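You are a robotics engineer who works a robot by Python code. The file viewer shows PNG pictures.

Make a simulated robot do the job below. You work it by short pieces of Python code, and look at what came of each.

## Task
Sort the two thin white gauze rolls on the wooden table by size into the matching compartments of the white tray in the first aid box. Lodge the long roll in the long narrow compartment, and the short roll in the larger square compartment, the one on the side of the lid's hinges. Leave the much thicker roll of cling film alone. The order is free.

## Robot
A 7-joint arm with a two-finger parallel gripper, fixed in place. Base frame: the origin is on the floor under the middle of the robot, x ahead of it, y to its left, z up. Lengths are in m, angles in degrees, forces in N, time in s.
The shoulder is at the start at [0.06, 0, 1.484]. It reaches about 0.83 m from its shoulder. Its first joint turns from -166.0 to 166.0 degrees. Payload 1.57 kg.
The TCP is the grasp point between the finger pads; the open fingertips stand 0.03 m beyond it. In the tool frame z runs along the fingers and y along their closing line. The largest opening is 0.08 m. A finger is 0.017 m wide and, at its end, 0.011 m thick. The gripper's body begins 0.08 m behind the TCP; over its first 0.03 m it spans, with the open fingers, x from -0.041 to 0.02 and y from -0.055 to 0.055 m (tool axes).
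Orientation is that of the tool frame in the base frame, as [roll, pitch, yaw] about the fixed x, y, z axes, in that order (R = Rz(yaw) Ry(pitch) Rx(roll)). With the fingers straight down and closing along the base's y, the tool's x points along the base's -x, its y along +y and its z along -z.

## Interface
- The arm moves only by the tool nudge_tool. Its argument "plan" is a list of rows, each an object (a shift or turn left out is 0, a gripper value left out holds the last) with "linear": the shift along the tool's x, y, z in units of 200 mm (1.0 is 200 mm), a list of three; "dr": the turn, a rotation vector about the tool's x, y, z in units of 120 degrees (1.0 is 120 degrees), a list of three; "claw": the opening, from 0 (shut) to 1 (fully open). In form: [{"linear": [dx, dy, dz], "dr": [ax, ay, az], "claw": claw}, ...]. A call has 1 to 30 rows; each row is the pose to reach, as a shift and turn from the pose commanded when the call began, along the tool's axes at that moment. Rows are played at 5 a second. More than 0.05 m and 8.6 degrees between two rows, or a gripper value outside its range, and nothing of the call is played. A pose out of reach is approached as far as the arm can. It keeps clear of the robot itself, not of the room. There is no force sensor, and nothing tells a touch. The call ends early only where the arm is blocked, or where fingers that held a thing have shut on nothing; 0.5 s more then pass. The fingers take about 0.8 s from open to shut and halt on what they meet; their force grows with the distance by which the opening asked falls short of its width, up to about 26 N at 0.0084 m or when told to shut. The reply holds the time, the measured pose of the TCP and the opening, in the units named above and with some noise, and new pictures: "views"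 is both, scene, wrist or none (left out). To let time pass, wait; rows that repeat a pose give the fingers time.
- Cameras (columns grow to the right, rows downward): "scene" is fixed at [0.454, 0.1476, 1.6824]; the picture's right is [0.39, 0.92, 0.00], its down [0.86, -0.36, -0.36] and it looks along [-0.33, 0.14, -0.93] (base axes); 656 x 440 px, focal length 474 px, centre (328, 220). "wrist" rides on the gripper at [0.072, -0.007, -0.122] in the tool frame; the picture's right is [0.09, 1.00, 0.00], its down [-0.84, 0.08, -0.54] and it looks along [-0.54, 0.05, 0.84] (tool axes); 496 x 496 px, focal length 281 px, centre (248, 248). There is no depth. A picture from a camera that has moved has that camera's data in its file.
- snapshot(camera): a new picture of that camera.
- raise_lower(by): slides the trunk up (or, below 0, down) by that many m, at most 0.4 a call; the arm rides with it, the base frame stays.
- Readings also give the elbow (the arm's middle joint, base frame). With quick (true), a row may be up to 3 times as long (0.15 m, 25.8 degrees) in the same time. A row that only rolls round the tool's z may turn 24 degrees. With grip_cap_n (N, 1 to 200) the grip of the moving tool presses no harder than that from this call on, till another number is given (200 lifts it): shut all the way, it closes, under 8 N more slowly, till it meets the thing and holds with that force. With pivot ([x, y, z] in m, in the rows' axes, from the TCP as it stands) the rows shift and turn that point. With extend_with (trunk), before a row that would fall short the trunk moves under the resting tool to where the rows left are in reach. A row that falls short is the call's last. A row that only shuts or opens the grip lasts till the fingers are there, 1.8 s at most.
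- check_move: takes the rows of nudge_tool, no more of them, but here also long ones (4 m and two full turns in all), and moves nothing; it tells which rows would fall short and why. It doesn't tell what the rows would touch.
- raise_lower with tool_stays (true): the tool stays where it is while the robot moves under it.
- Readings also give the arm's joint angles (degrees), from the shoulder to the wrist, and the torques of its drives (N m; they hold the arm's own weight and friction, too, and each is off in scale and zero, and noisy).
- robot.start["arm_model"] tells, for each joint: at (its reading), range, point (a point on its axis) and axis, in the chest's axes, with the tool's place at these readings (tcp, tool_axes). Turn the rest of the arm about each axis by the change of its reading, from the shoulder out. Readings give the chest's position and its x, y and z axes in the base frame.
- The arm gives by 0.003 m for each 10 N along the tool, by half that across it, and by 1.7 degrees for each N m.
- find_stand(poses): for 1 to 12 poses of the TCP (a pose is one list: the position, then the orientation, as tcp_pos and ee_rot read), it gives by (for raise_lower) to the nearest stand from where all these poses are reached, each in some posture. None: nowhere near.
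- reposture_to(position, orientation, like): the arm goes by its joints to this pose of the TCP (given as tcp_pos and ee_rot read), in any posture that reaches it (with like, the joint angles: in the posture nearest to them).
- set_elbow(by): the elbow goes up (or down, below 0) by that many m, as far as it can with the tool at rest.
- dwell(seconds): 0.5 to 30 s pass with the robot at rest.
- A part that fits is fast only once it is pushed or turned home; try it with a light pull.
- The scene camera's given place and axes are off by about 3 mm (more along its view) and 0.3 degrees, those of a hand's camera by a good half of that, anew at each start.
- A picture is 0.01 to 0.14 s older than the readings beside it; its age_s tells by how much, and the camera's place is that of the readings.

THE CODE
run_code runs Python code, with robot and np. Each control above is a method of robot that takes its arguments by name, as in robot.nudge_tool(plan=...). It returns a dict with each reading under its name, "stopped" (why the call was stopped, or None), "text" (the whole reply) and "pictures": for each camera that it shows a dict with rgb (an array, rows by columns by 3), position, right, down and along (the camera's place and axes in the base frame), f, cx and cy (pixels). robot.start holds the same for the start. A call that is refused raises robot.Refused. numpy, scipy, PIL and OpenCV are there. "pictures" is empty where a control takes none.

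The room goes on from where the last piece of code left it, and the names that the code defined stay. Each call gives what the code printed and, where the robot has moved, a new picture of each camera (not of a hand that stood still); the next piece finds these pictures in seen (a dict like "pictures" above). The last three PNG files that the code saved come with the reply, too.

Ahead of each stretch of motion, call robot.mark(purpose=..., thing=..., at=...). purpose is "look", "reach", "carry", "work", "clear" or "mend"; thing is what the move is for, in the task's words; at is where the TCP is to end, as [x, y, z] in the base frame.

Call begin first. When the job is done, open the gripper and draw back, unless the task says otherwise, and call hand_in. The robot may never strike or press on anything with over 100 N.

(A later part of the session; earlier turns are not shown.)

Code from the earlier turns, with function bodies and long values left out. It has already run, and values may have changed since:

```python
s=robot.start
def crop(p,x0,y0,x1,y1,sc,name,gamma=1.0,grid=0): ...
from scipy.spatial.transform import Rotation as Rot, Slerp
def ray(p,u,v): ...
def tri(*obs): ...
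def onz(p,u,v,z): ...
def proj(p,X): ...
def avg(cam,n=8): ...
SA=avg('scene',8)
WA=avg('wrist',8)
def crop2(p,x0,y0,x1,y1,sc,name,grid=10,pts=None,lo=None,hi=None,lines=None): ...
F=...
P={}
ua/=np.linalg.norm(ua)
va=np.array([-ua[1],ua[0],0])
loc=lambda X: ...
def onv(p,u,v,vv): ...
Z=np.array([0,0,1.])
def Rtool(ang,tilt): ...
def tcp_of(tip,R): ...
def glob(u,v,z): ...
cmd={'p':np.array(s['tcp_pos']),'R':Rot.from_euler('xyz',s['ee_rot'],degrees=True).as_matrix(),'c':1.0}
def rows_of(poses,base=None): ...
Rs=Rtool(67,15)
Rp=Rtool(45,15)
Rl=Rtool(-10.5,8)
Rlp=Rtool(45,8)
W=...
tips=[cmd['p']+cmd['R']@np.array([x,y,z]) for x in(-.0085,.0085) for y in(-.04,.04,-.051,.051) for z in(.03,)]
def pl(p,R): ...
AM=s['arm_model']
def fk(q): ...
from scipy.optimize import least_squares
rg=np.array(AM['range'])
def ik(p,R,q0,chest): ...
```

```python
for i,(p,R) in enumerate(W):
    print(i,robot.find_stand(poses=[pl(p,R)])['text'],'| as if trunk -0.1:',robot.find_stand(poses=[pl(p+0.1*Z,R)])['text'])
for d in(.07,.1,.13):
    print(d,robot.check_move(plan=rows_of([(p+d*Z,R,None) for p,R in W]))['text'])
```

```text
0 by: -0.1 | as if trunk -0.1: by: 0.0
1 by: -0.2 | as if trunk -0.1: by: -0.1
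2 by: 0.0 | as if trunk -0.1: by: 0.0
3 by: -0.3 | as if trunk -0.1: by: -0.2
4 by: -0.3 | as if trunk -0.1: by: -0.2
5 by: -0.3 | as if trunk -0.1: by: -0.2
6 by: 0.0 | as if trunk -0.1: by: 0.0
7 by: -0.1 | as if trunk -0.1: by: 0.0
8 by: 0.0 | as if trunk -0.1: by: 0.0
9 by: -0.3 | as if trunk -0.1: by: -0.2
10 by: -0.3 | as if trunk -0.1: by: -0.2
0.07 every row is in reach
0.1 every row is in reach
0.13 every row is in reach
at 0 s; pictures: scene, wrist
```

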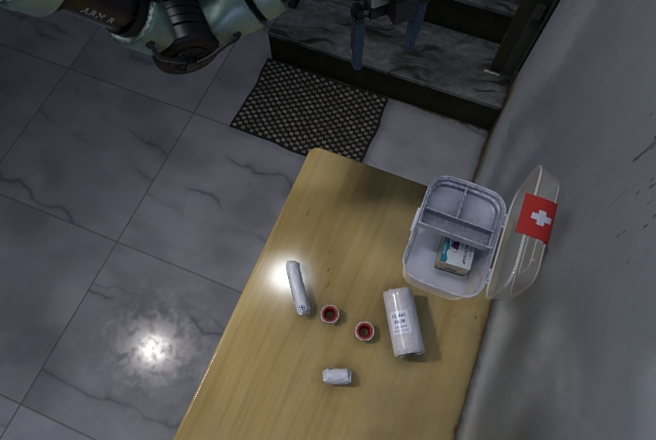

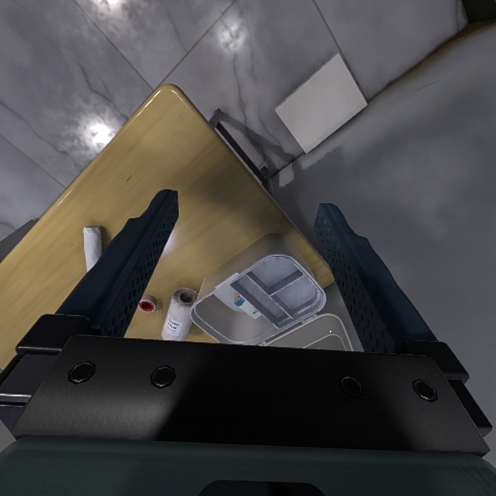

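```python
def show(r):
    print({k:r[k] for k in('stopped','clock','tcp_pos','ee_rot','grip_width','joint angles','joint torques','chest position')})
    print('cmd',cmd['p'],Rot.from_matrix(cmd['R']).as_euler('xyz',degrees=True),'err mm',(np.array(r['tcp_pos'])-cmd['p'])*1e3)
def ease(n):
    t=np.arange(1,n+1)/n;return (1-np.cos(np.pi*t))/2
def curve(ctrl,R1,n,c1=None,start=None,rspan=(0,1),cspan=(0,1)):
    # Bezier path through control points, eased along its arc length
    from math import comb
    p0,R0,c0=start or (cmd['p'],cmd['R'],cmd['c'])
    C=np.array([p0,*ctrl]);k=len(C)-1;t=np.linspace(0,1,400)[:,None]
    B=sum(comb(k,i)*t**i*(1-t)**(k-i)*C[i] for i in range(k+1))
    L=np.r_[0,np.cumsum(np.linalg.norm(np.diff(B,axis=0),axis=1))];L=L/max(L[-1],1e-9)
    sl=Slerp([0,1],Rot.from_matrix([R0,R1]));out=[]
    fr=lambda e,sp:float(np.clip((e-sp[0])/(sp[1]-sp[0]),0,1))
    for e in ease(n):
        out.append((np.array([np.interp(e,L,B[:,j]) for j in range(3)]),sl(fr(e,rspan)).as_matrix(),None if c1 is None else c0+(c1-c0)*fr(e,cspan)))
    return out
def play(poses,**kw):
    r=robot.nudge_tool(plan=rows_of(poses),**kw)
    if r['stopped']:
        print('STOPPED',r['text']);cmd['p']=np.array(r['tcp_pos']);cmd['R']=Rot.from_euler('xyz',r['ee_rot'],degrees=True).as_matrix()
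    else:cmd['p'],cmd['R']=poses[-1][0].copy(),poses[-1][1].copy()
    for _,_,c in poses:
        if c is not None:cmd['c']=c
    show(r);return r
pre=tcp_of([.417,.179,.799],Rs)-0.065*Rs[:,2]
robot.mark(purpose='reach',thing='short gauze roll',at=pre.tolist())
r=robot.raise_lower(by=-0.10);cmd['p']=cmd['p']-0.10*Z;show(r)
W1=robot.snapshot(camera='wrist')['pictures']['wrist']
path=curve([np.array([.36,.17,.99]),pre],Rs,17,c1=0.65)
ck=robot.check_move(plan=rows_of(path))['text'];print(ck)
if 'every row' in ck:r=play(path)
```

```text
{'stopped': None, 'clock': 1.8, 'tcp_pos': [0.0169, 0.4289, 1.0054], 'ee_rot': [-180.0, 0.0, 180.0], 'grip_width': 0.0801, 'joint angles': [-119.9, 27.0, 32.0, 92.8, -15.4, -115.4, 84.0], 'joint torques': [-0.67, 8.64, -1.59, 4.65, 0.01, 0.06, -0.01], 'chest position': [0.0005, -0.0003, 1.3816]}
cmd [0.0151 0.4292 1.0043] [180.   0. 180.] err mm [ 1.8 -0.3  1.1]
every row is in reach
{'stopped': None, 'clock': 5.5, 'tcp_pos': [0.4085, 0.155, 0.8902], 'ee_rot': [179.8, 14.8, -113.3], 'grip_width': 0.0536, 'joint angles': [-127.0, -37.7, 76.4, 98.1, 40.3, -73.9, -14.6], 'joint torques': [-0.11, -4.39, 3.08, 4.55, -0.04, 0.29, 0.0], 'chest position': [0.0001, 0.0004, 1.3835]}
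cmd [0.4074 0.1564 0.8908] [-180.   15. -113.] err mm [ 1.1072 -1.3668 -0.563 ]
at 6 s; pictures: scene, wrist
```

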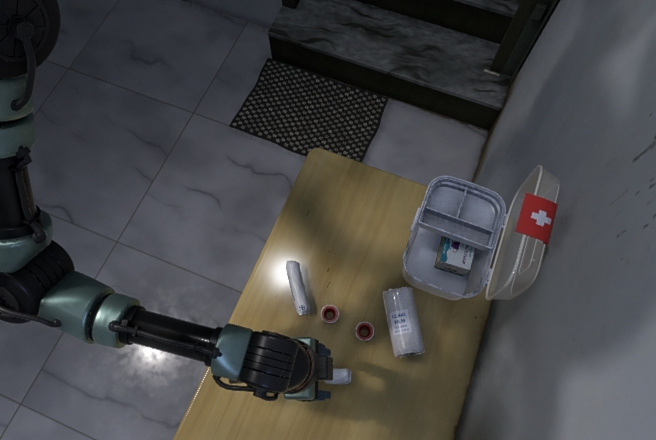

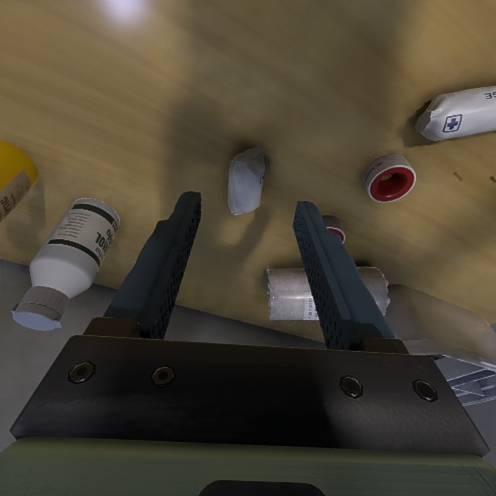

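```python
W2=avg('wrist',6);print(W2['position'])
crop2(W2,170,125,330,245,7,'a.png')
crop2(W2,350,70,496,220,7,'b.png')
```

```text
[0.3742 0.0605 0.9905]
at 6 s; pictures: a.png, b.png
```

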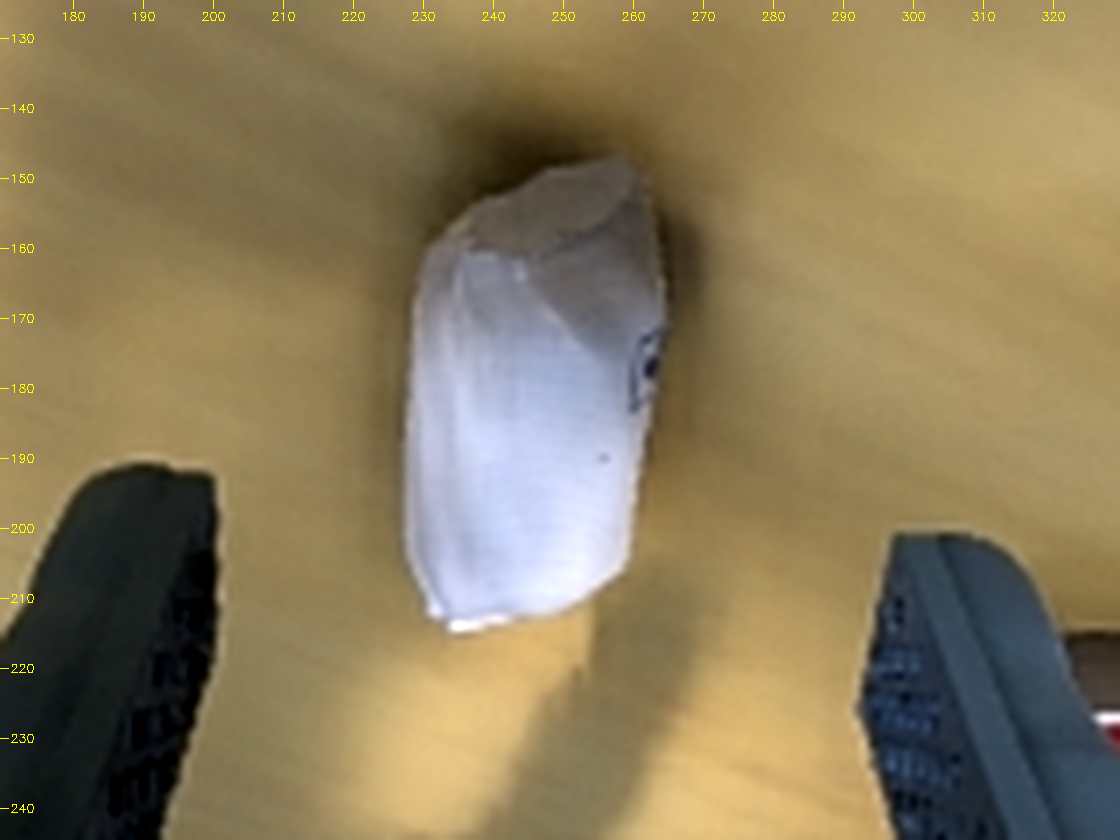

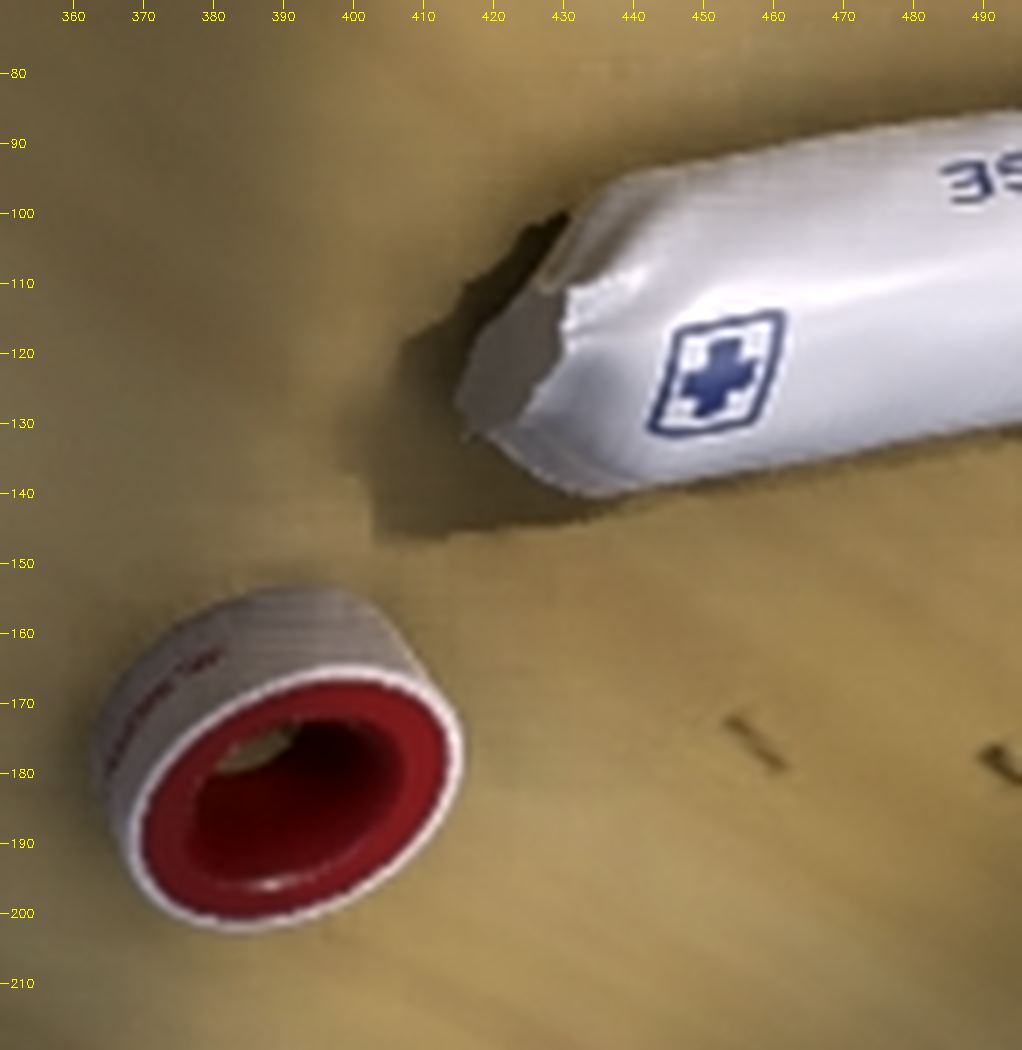

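```python
print('mark',tri((SA,327.9,284.2),(W2,457.5,175.8)))
print('tape',tri((SA,329.3,313.5),(W2,391.3,184)))
print('logo',tri((SA,301.4,307),(W2,452,123.3)))
print('slogo',tri((SA,330.2,368.2),(W2,262.5,177)))
for z in(.803,.806,.809):
    a=[onz(W2,*q,z) for q in[(228.7,168),(264.6,171),(227.3,201),(259.7,204)]]
    m0=(a[0]+a[1])/2;m1=(a[2]+a[3])/2;d=m1-m0
    print(z,m0,m1,np.degrees(np.arctan2(d[1],d[0])),np.linalg.norm(a[0]-a[1]),np.linalg.norm(a[2]-a[3]),onz(W2,245,182,z))
def cyl(c,ang,L,rad):
    a=np.array([np.cos(np.radians(ang)),np.sin(np.radians(ang)),0]);b=np.cross(Z,a);th=np.linspace(0,2*np.pi,25)
    return [[np.array(c)+e*L/2*a+rad*(np.cos(t)*b+np.sin(t)*Z) for t in th] for e in(-1,-.5,0,.5,1)]
crop2(W2,170,125,330,245,7,'a.png',lines=cyl([.4171,.179,.806],67,.05,.013))
crop2(W2,350,70,496,220,7,'b.png',lines=cyl([.2422,.1742,.806],-10.5,.104,.013))
crop2(W1,0,150,496,400,2,'c.png',grid=50,lines=cyl([.2422,.1742,.806],-10.5,.104,.013))
```

```text
mark (array([0.2578, 0.2313, 0.7927]), array([0.0006, 0.0006]))
tape (array([0.3129, 0.2105, 0.8092]), array([0.0006, 0.0006]))
logo (array([0.2834, 0.1678, 0.818 ]), array([0.0005, 0.0005]))
slogo (array([0.4027, 0.1737, 0.8136]), array([0.0013, 0.0013]))
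0.803 [0.4153 0.17   0.803 ] [0.4277 0.1991 0.803 ] 66.959500660056 0.027283371907006027 0.027341485875800566 [0.42   0.1802 0.803 ]
0.806 [0.4146 0.1683 0.806 ] [0.4268 0.1969 0.806 ] 66.95950066005585 0.026846837956493945 0.02690402210178779 [0.4193 0.1783 0.806 ]
0.809 [0.414  0.1665 0.809 ] [0.4259 0.1947 0.809 ] 66.95950066005587 0.02641030400598183 0.026466558327775013 [0.4186 0.1764 0.809 ]
at 6 s; pictures: a.png, b.png, c.png
```

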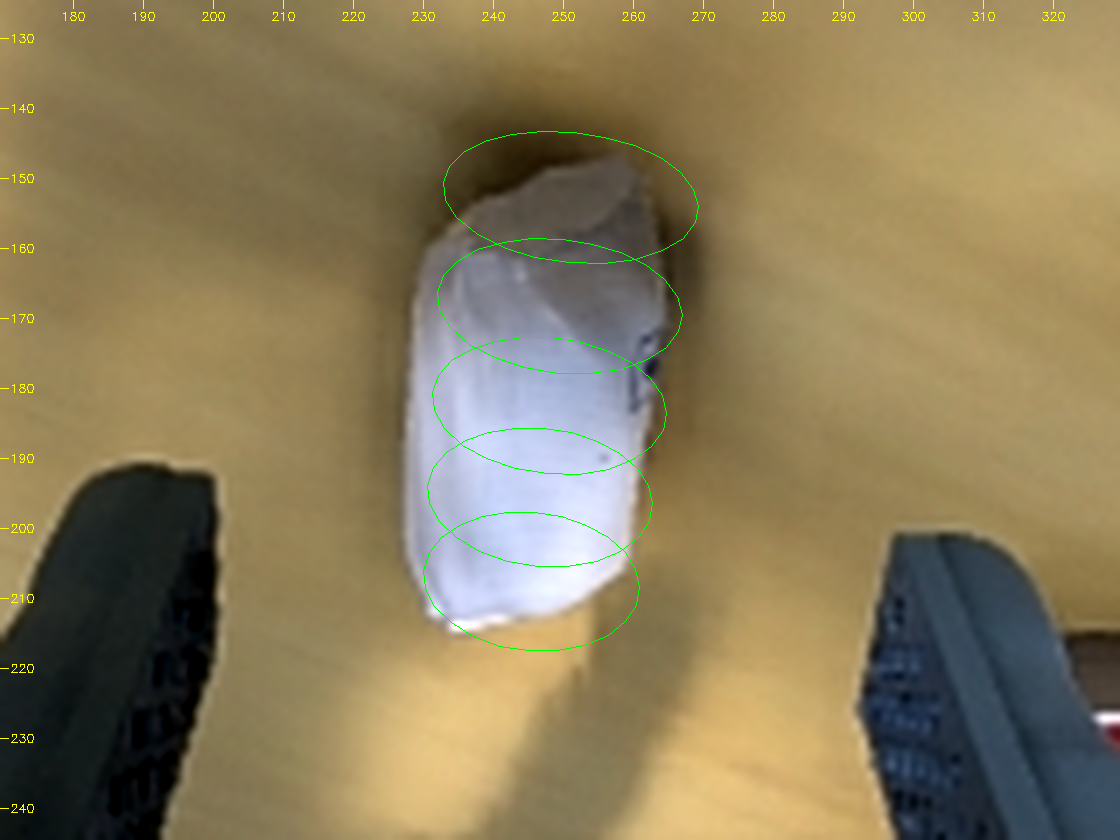

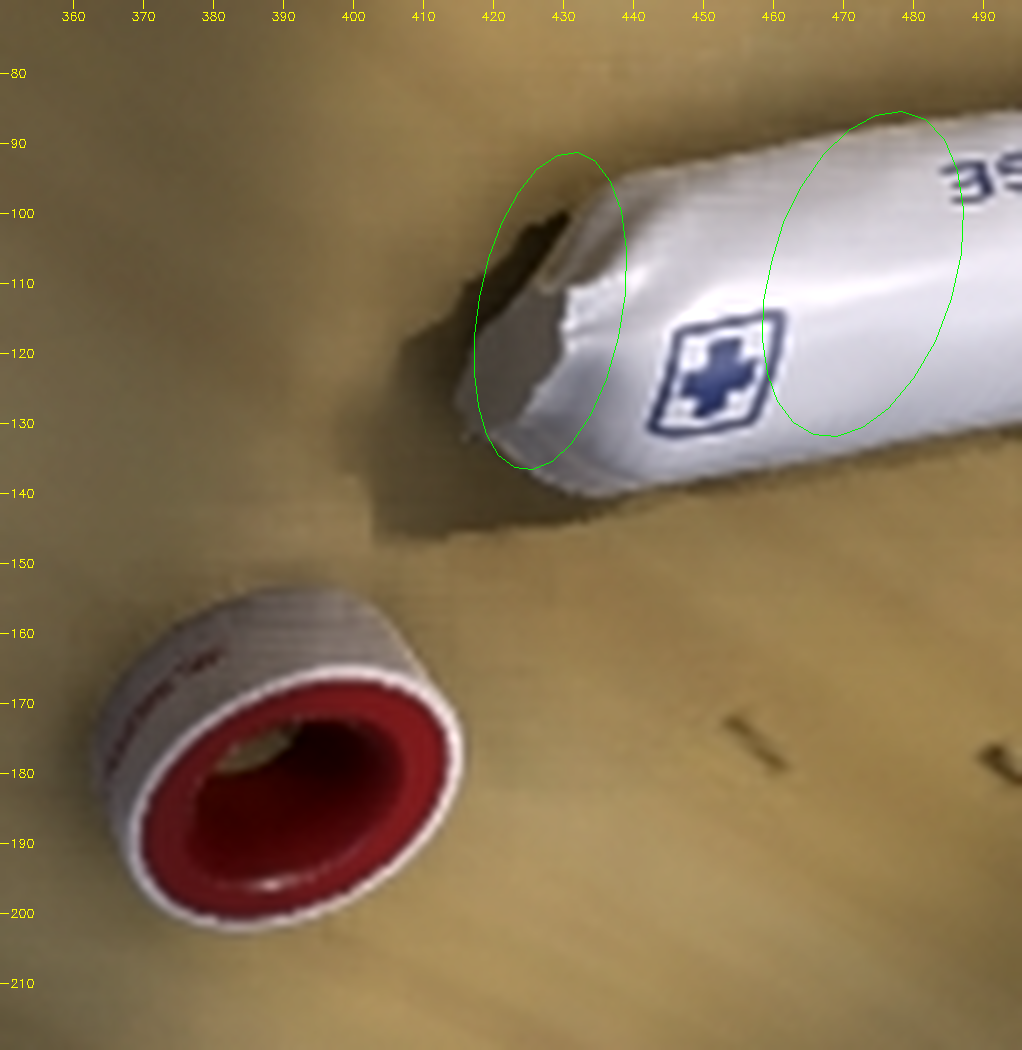

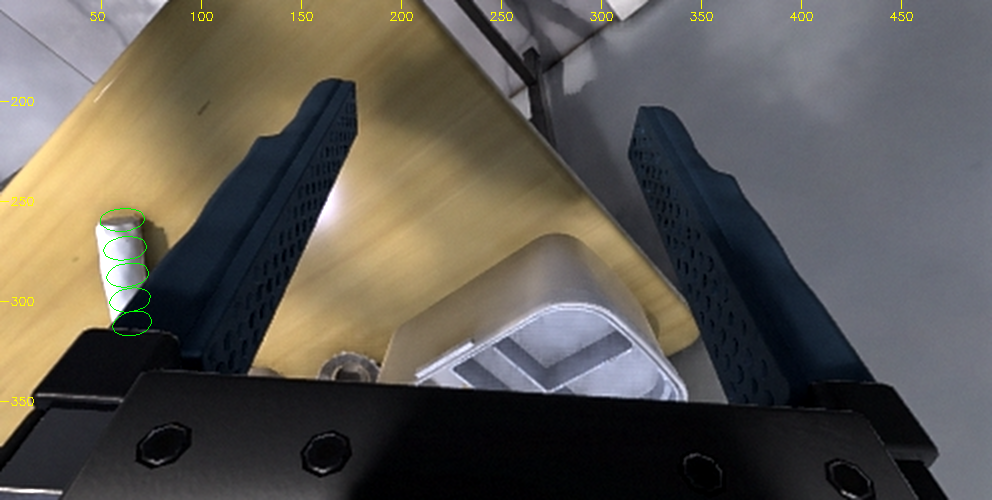

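```python
err=np.array(r['tcp_pos'])-cmd['p']
a_s=np.array([np.cos(np.radians(67)),np.sin(np.radians(67)),0])
g=tcp_of(np.array([.4190,.1785,.7995])+.0017*a_s,Rs)-err
robot.mark(purpose='reach',thing='short gauze roll',at=g.tolist())
path=curve([g],Rs,6,c1=0.55)+[(g,Rs,0.0)]
r=play(path,grip_cap_n=10)
```

```text
{'stopped': None, 'clock': 9.4, 'tcp_pos': [0.4158, 0.176, 0.8283], 'ee_rot': [-179.8, 15.2, -113.2], 'grip_width': 0.006, 'joint angles': [-135.8, -33.6, 79.6, 83.0, 38.3, -63.8, -17.7], 'joint torques': [-0.36, -5.23, 2.98, 4.77, 0.04, 0.15, -0.06], 'chest position': [0.0001, 0.0004, 1.3835]}
cmd [0.4155 0.1743 0.829 ] [-180.   15. -113.] err mm [ 0.2768  1.7157 -0.7407]
at 9 s; pictures: scene, wrist
```

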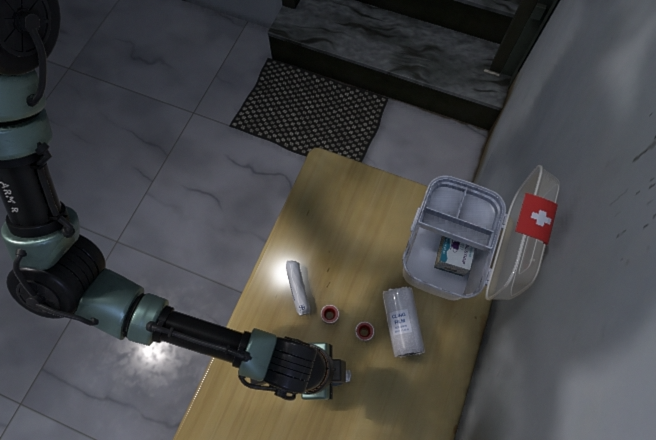

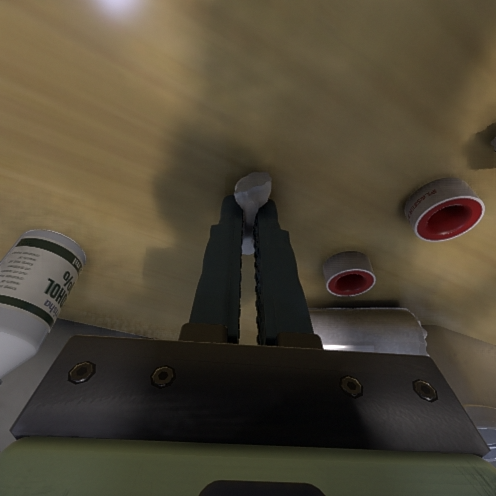

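```python
W3=avg('wrist',6)
crop2(W3,190,155,310,275,8,'a.png')
rr=robot.snapshot(camera='scene');print(rr['text'])
crop2(rr['pictures']['scene'],230,320,380,420,7,'b.png')
```

```text
taken
at 9 s; pictures: a.png, b.png
```

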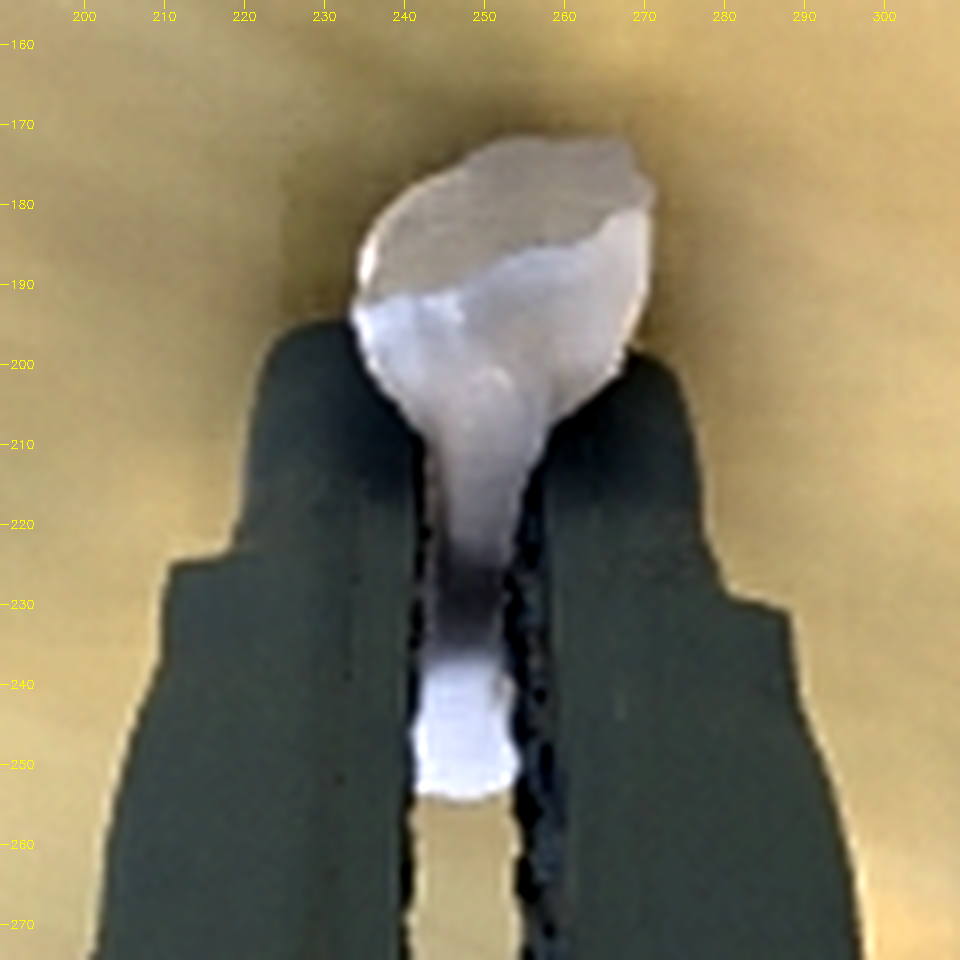

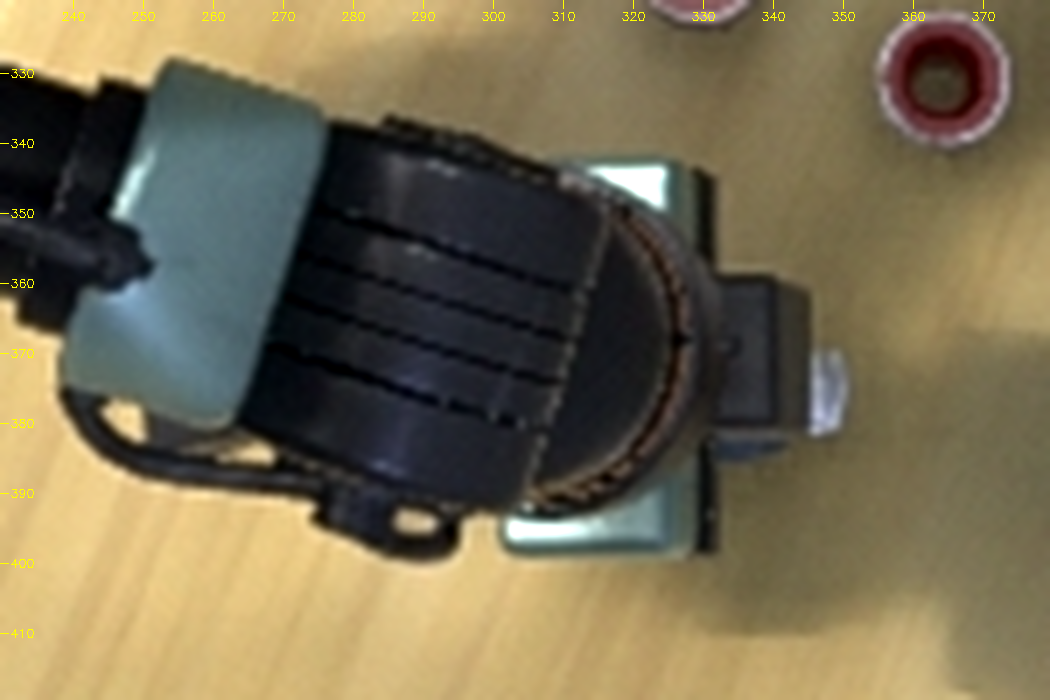

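```python
pre=tcp_of(glob(.021,.031,.912),Rp)
robot.mark(purpose='carry',thing='short gauze roll',at=tcp_of(glob(.033,.031,.867),Rp).tolist())
path=curve([cmd['p']+np.array([0,0,.15]),tcp_of(glob(-.02,-.03,.99),Rp),pre],Rp,17,rspan=(.05,.7))
for p,R,c in path:print(loc(p+.03*R[:,2]),end=' ')
ck=robot.check_move(plan=rows_of(path))['text'];print(ck)
if 'every row' in ck:r=play(path,grip_cap_n=5)
```

```text
[-0.1009 -0.3307  0.804 ] [-0.1006 -0.3296  0.8157] [-0.0994 -0.3252  0.8342] [-0.0963 -0.3143  0.8572] [-0.0908 -0.2949  0.8813] [-0.0829 -0.2674  0.9033] [-0.0732 -0.2336  0.9216] [-0.062  -0.1959  0.9356] [-0.0499 -0.1564  0.945 ] [-0.0374 -0.1169  0.95  ] [-0.0249 -0.0793  0.9508] [-0.0129 -0.0451  0.9475] [-0.0018 -0.0162  0.9409] [0.0077 0.006  0.9318] [0.015  0.0208 0.9222] [0.0195 0.0287 0.9148] [0.021 0.031 0.912] would fall short: row 9, 10, 11, 12, 13, 14, 15, 16, 17 (row 9: joint 1 at its end (1 is at the shoulder); short by 0.019 m and 1.0 degrees; another posture of the arm reaches the last pose; with extend_with the robot looks for a place from which the rows are in reach)
at 9 s; pictures: scene, wrist
```

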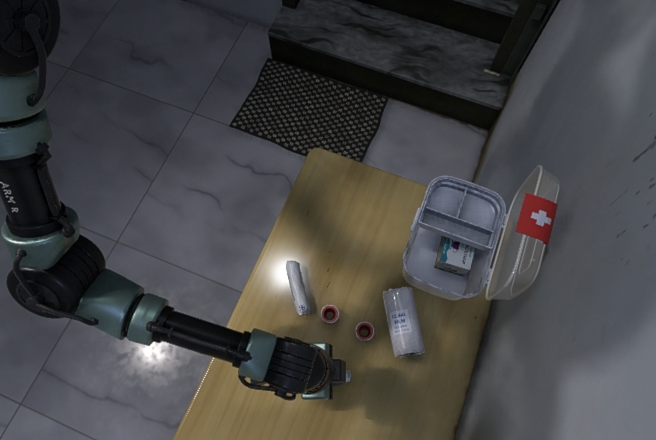

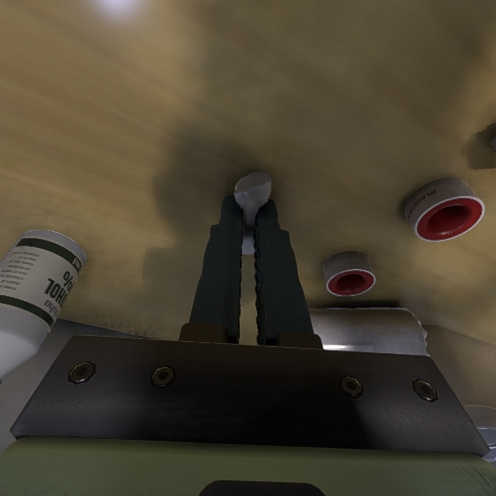

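```python
fin=tcp_of(glob(.033,.031,.867),Rp)
def chk(path):return robot.check_move(plan=rows_of(path))['text']
print('coarse',chk([(cmd['p']+.11*Z,Rs,None),(pre,Rp,None),(fin,Rp,None)]))
for c1,c2 in[((0,0,.13),(-.02,-.03,.96)),((-.05,0,.14),(-.08,0,.97)),((0,.03,.15),(-.02,-.10,.96)),((.04,.04,.15),(.0,-.10,.96)),((-.1,0,.14),(-.15,.03,.97))]:
  for n in(15,24):
    pa=curve([cmd['p']+np.array(c1),tcp_of(glob(*c2),Rp),pre],Rp,n,rspan=(.05,.7))
    print(c1,c2,n,chk(pa+[(fin,Rp,None)])[:170])
```

```text
coarse would fall short: row 2, 3 (row 2: joint 1 at its end (1 is at the shoulder); short by 0.22 m and 13.0 degrees; another posture of the arm reaches the last pose; with extend_with the robot looks for a place from which the rows are in reach)
(0, 0, 0.13) (-0.02, -0.03, 0.96) 15 would fall short: row 8, 9, 10, 11, 12, 13, 14, 15, 16 (row 8: joint 1 at its end (1 is at the shoulder); short by 0.022 m and 2.0 degrees; another posture of the arm rea
(0, 0, 0.13) (-0.02, -0.03, 0.96) 24 would fall short: row 13, 14, 15, 16, 17, 18, 19, 20, 21, 22, 23, 24, 25 (row 13: joint 1 at its end (1 is at the shoulder); short by 0.029 m and 2.0 degrees; another pos
(-0.05, 0, 0.14) (-0.08, 0, 0.97) 15 every row is in reach
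(-0.05, 0, 0.14) (-0.08, 0, 0.97) 24 every row is in reach
(0, 0.03, 0.15) (-0.02, -0.1, 0.96) 15 would fall short: row 8, 9, 10, 11, 12, 13, 14, 15, 16 (row 8: joint 1 at its end (1 is at the shoulder); short by 0.03 m and 2.0 degrees; another posture of the arm reac
(0, 0.03, 0.15) (-0.02, -0.1, 0.96) 24 would fall short: row 12, 13, 14, 15, 16, 17, 18, 19, 20, 21, 22, 23, 24, 25 (row 12: joint 1 at its end (1 is at the shoulder); short by 0.007 m and 1.0 degrees; another
(0.04, 0.04, 0.15) (0.0, -0.1, 0.96) 15 would fall short: row 8, 9, 10, 11, 12, 13, 14, 15, 16 (row 8: joint 1 at its end (1 is at the shoulder); short by 0.048 m and 4.0 degrees; another posture of the arm rea
(0.04, 0.04, 0.15) (0.0, -0.1, 0.96) 24 would fall short: row 12, 13, 14, 15, 16, 17, 18, 19, 20, 21, 22, 23, 24, 25 (row 12: joint 1 at its end (1 is at the shoulder); short by 0.024 m and 2.0 degrees; another
(-0.1, 0, 0.14) (-0.15, 0.03, 0.97) 15 every row is in reach
(-0.1, 0, 0.14) (-0.15, 0.03, 0.97) 24 every row is in reach
at 9 s; pictures: scene, wrist
```

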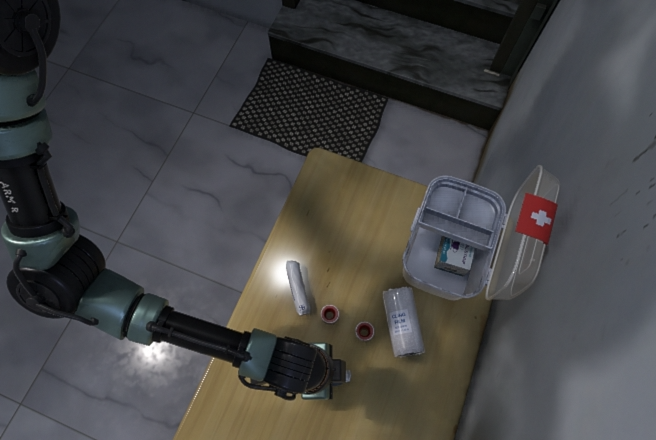

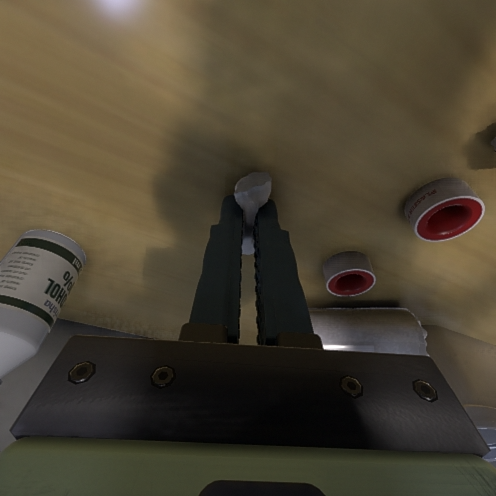

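```python
robot.mark(purpose='carry',thing='short gauze roll',at=fin.tolist())
path=curve([cmd['p']+np.array([-.07,0,.15]),tcp_of(glob(-.10,.02,.97),Rp),pre],Rp,18,rspan=(.05,.7))
for p,R,c in path:print(loc(p+.03*R[:,2]),end=' ')
ck=chk(path+[(fin,Rp,None)]);print(ck)
if 'every row' in ck:r=play(path,grip_cap_n=5)
```

```text
[-0.102  -0.3296  0.8033] [-0.105  -0.3257  0.8129] [-0.1094 -0.3179  0.828 ] [-0.114  -0.3044  0.847 ] [-0.1178 -0.2841  0.8677] [-0.1195 -0.257   0.8879] [-0.1184 -0.2241  0.9058] [-0.1142 -0.1873  0.9205] [-0.1067 -0.1484  0.9314] [-0.0959 -0.1093  0.9385] [-0.082  -0.0721  0.9418] [-0.0652 -0.0384  0.9415] [-0.0461 -0.0104  0.9379] [-0.0261  0.0102  0.9318] [-0.0071  0.0228  0.9246] [0.0081 0.0287 0.918 ] [0.0177 0.0306 0.9136] [0.021 0.031 0.912] every row is in reach
{'stopped': None, 'clock': 14.0, 'tcp_pos': [0.2431, 0.5171, 0.9405], 'ee_rot': [179.9, 15.2, -135.2], 'grip_width': 0.0058, 'joint angles': [-100.5, 42.8, 52.8, 62.5, -35.5, -76.5, 10.8], 'joint torques': [-0.88, 10.57, -2.97, 5.21, -0.01, 0.21, -0.05], 'chest position': [0.0001, 0.0004, 1.3834]}
cmd [0.2428 0.5176 0.941 ] [-180.   15. -135.] err mm [ 0.2818 -0.5132 -0.4778]
at 14 s; pictures: scene, wrist
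```

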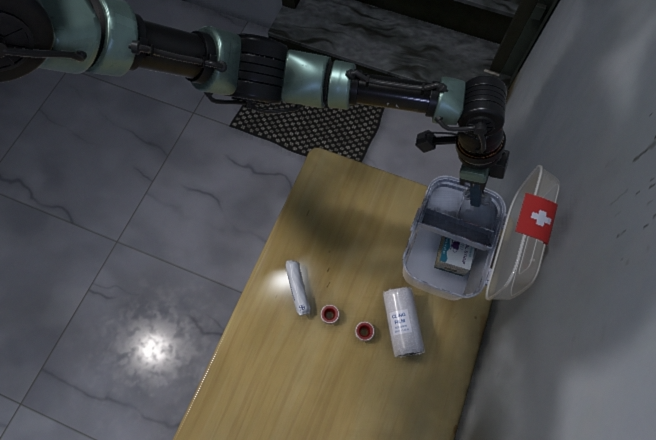

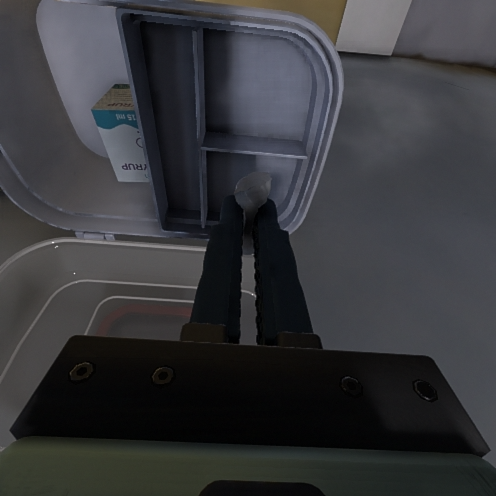

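```python
W4=avg('wrist',8);S4=avg('scene',4)
crop2(W4,100,0,350,250,4,'a.png',pts=[P[k] for k in('T','LD0','LD1','O0','O1','SD','floorO1')],lo=10,hi=130)
crop2(W4,140,120,330,250,6,'b.png',lo=10,hi=120)
crop2(W4,105,0,245,100,8,'c.png',lo=10,hi=120)
```

```text
at 14 s; pictures: a.png, b.png, c.png
```

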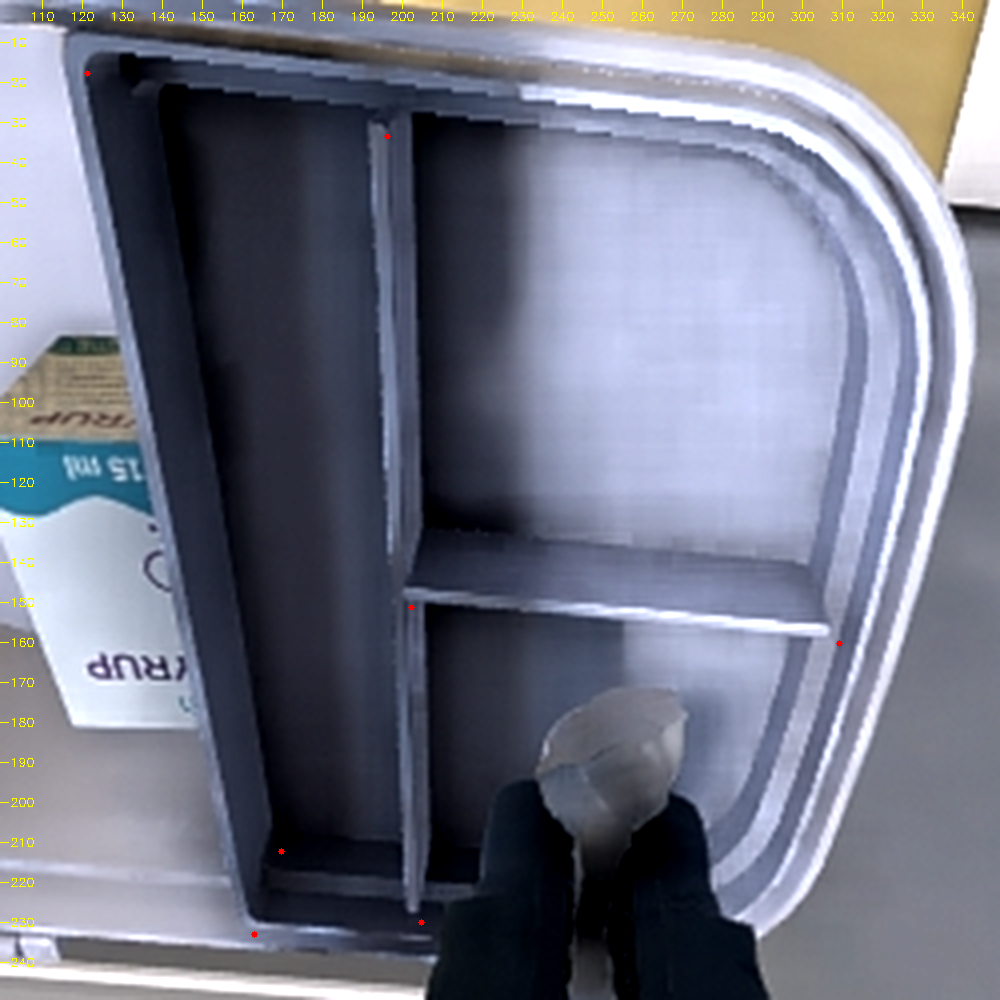

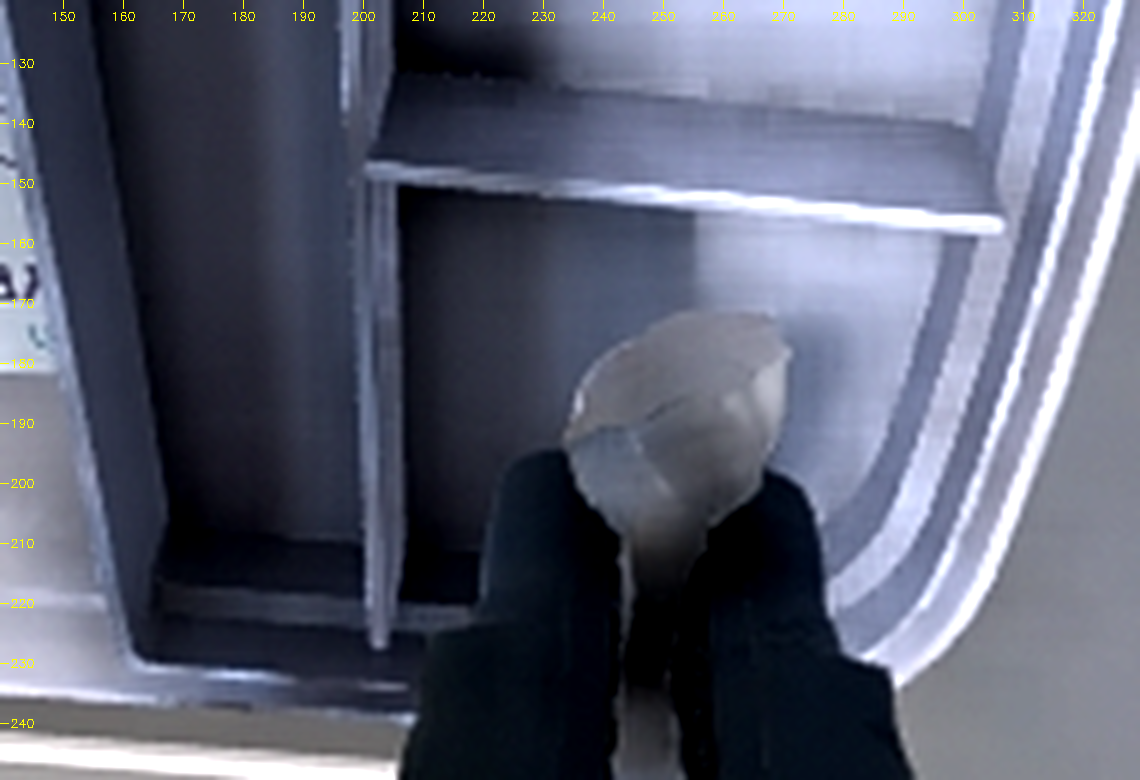

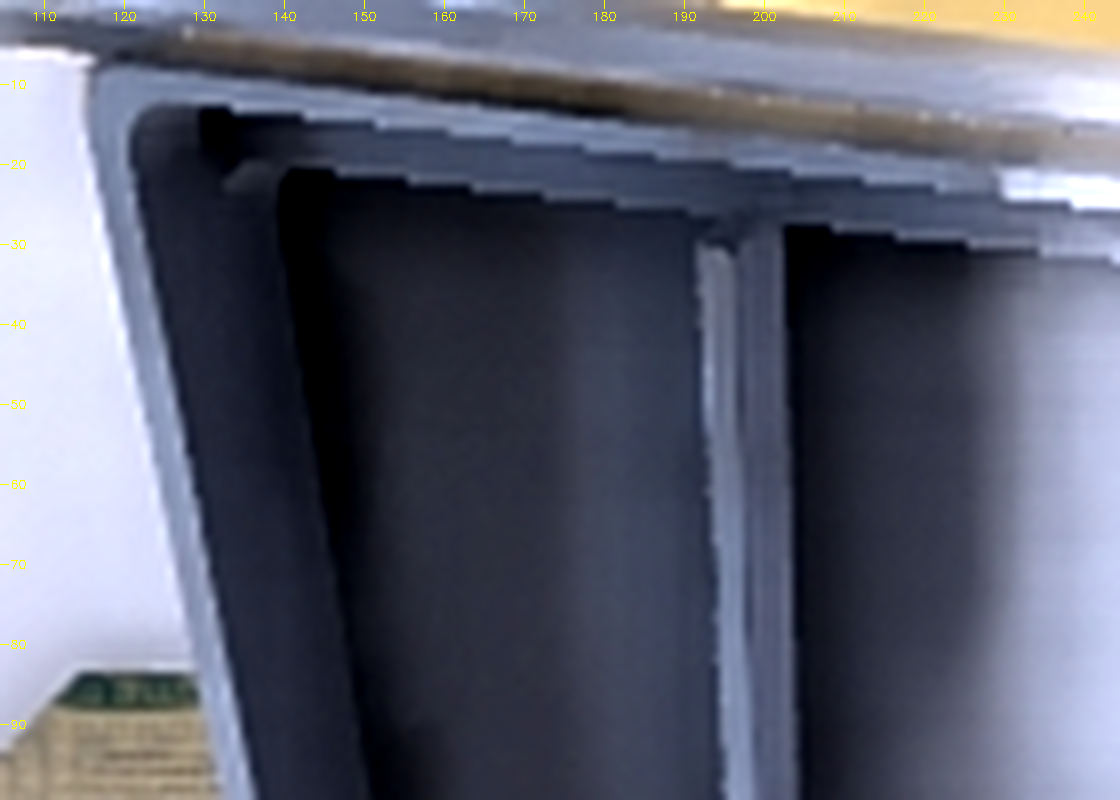

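```python
F4={'T':(199.3,147.7),'LD0':(194,30.5),'LD1':(202.5,227),'O0':(118.7,11),'O1':(161.5,230.7),'SD':(306.3,157)}
for k,q in F4.items():
    x,e=tri((SA,*F[k][0]),(W4,*q));x2,e2=tri((WA,*F[k][1]),(W4,*q));x3,e3=tri((SA,*F[k][0]),(WA,*F[k][1]),(W4,*q),(W4,*q),(W4,*q),(W4,*q))
    print(k,loc(x),e.round(4),loc(x2),e2.round(4),loc(x3))
for zt in(.879,.881):
    zf=zt-.021
    print(zt,'divider left edge',[loc(onz(W4,*q,zt))[:2] for q in[(191.8,31),(195,99),(200.8,226)]],'right',[loc(onz(W4,*q,zt))[:2] for q in[(196.4,31),(204.2,226)]])
    print('  outer wall inner',[loc(onz(W4,*q,zt+.003))[:2] for q in[(121,17),(136,99),(162.5,228)]],'outer',[loc(onz(W4,*q,zt+.003))[:2] for q in[(116,17),(131.5,99)]])
    print('  floor',[loc(onz(W4,*q,zf))[:2] for q in[(139,25),(151,99),(167.5,207.5),(199,210),(206.5,210),(205,131),(301.5,140.5),(290,187)]])
    print('  short divider',[loc(onz(W4,*q,zt))[:2] for q in[(202,149.3),(305,158.5)]], 'near ledge',loc(onz(W4,165,23,zt-.01)))
```

```text
T [-0.0012 -0.0011  0.8811] [0.0012 0.0012] [ 0.0004 -0.0014  0.8788] [0.0014 0.0014] [-0.0013 -0.0012  0.8805]
LD0 [-0.0594 -0.0012  0.8823] [0.0007 0.0007] [-0.0594 -0.001   0.8813] [0.0006 0.0006] [-0.0596 -0.0012  0.8817]
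LD1 [ 0.0666 -0.0014  0.8803] [0.0013 0.0013] [ 0.0732 -0.0035  0.8739] [0.0013 0.0013] [ 0.0668 -0.0017  0.8797]
O0 [-0.0634 -0.0334  0.8834] [0.0008 0.0008] [-0.0646 -0.0307  0.8883] [0.001 0.001] [-0.0637 -0.033   0.8842]
O1 [ 0.0709 -0.0338  0.8831] [0.0008 0.0008] [ 0.0792 -0.0374  0.8755] [0.001 0.001] [ 0.071  -0.034   0.8828]
SD [-0.0015  0.0651  0.8804] [0.0009 0.0009] [0.0016 0.066  0.8771] [0.0018 0.0018] [-0.0006  0.0656  0.8787]
0.879 divider left edge [array([-0.0591, -0.0029]), array([-0.0294, -0.0031]), array([ 0.0655, -0.0037])] right [array([-0.0593, -0.0008]), array([ 0.0652, -0.0011])]
  outer wall inner [array([-0.062 , -0.0335]), array([-0.0276, -0.0341]), array([ 0.068 , -0.0334])] outer [array([-0.0618, -0.0357]), array([-0.0274, -0.0365])]
  floor [array([-0.0551, -0.0337]), array([-0.0189, -0.0337]), array([ 0.0673, -0.0345]), array([ 0.0673, -0.0082]), array([ 0.0666, -0.0018]), array([-0.0019, -0.0011]), array([-0.0015,  0.0639]), array([0.0365, 0.0635])]
  short divider [array([-0.0003, -0.0004]), array([-0.0003,  0.0642])] near ledge [-0.0592 -0.0174  0.869 ]
0.881 divider left edge [array([-0.0595, -0.0026]), array([-0.0301, -0.0027]), array([ 0.0636, -0.0034])] right [array([-0.0597, -0.0005]), array([ 0.0633, -0.0007])]
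  outer wall inner [array([-0.0623, -0.0327]), array([-0.0284, -0.0333]), array([ 0.066 , -0.0327])] outer [array([-0.0621, -0.0349]), array([-0.0282, -0.0357])]
  floor [array([-0.0555, -0.033 ]), array([-0.0197, -0.033 ]), array([ 0.0656, -0.0339]), array([ 0.0656, -0.0078]), array([ 0.0649, -0.0015]), array([-0.0028, -0.0008]), array([-0.0025,  0.0635]), array([0.0351, 0.0631])]
  short divider [array([-0.0014, -0.0001]), array([-0.0014,  0.0637])] near ledge [-0.0595 -0.0169  0.871 ]
at 14 s; pictures: none, as the robot has not moved
```

```python
fin=tcp_of(glob(.0355,.0305,.8668),Rp)
robot.mark(purpose='carry',thing='short gauze roll',at=fin.tolist())
r=play(curve([tcp_of(glob(.0355,.0305,.905),Rp),tcp_of(glob(.0355,.0305,.895),Rp),fin],Rp,7),views='wrist')
W5=r['pictures']['wrist']
print(loc(np.array(r['tcp_pos'])+.03*Rp[:,2]))
if not r['stopped']:
    robot.mark(purpose='clear',thing='short gauze roll',at=fin.tolist())
    r=play([(fin,Rp,0.37)],views='wrist')
    W6=r['pictures']['wrist']
    crop2(W5,150,110,350,290,5,'a.png',lo=10,hi=120);crop2(W6,150,110,350,290,5,'b.png',lo=10,hi=120)
```

```text
{'stopped': None, 'clock': 15.6, 'tcp_pos': [0.2549, 0.5267, 0.8958], 'ee_rot': [179.9, 15.2, -135.2], 'grip_width': 0.0059, 'joint angles': [-92.4, 45.5, 50.6, 45.8, -37.6, -65.8, 14.4], 'joint torques': [-1.02, 11.38, -2.28, 4.84, 0.01, 0.17, -0.1], 'chest position': [0.0001, 0.0004, 1.3834]}
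cmd [0.2534 0.5275 0.8958] [-180.   15. -135.] err mm [ 1.4948 -0.8336  0.0222]
[0.036  0.0289 0.8668]
{'stopped': None, 'clock': 16.4, 'tcp_pos': [0.2548, 0.5267, 0.8958], 'ee_rot': [179.9, 15.2, -135.2], 'grip_width': 0.0298, 'joint angles': [-92.5, 45.5, 50.6, 45.9, -37.6, -65.8, 14.4], 'joint torques': [-0.53, 11.78, -2.47, 4.68, -0.12, 0.21, -0.03], 'chest position': [0.0001, 0.0004, 1.3834]}
cmd [0.2534 0.5275 0.8958] [-180.   15. -135.] err mm [ 1.3948 -0.8336  0.0222]
at 16 s; pictures: scene, wrist, a.png, b.png
```

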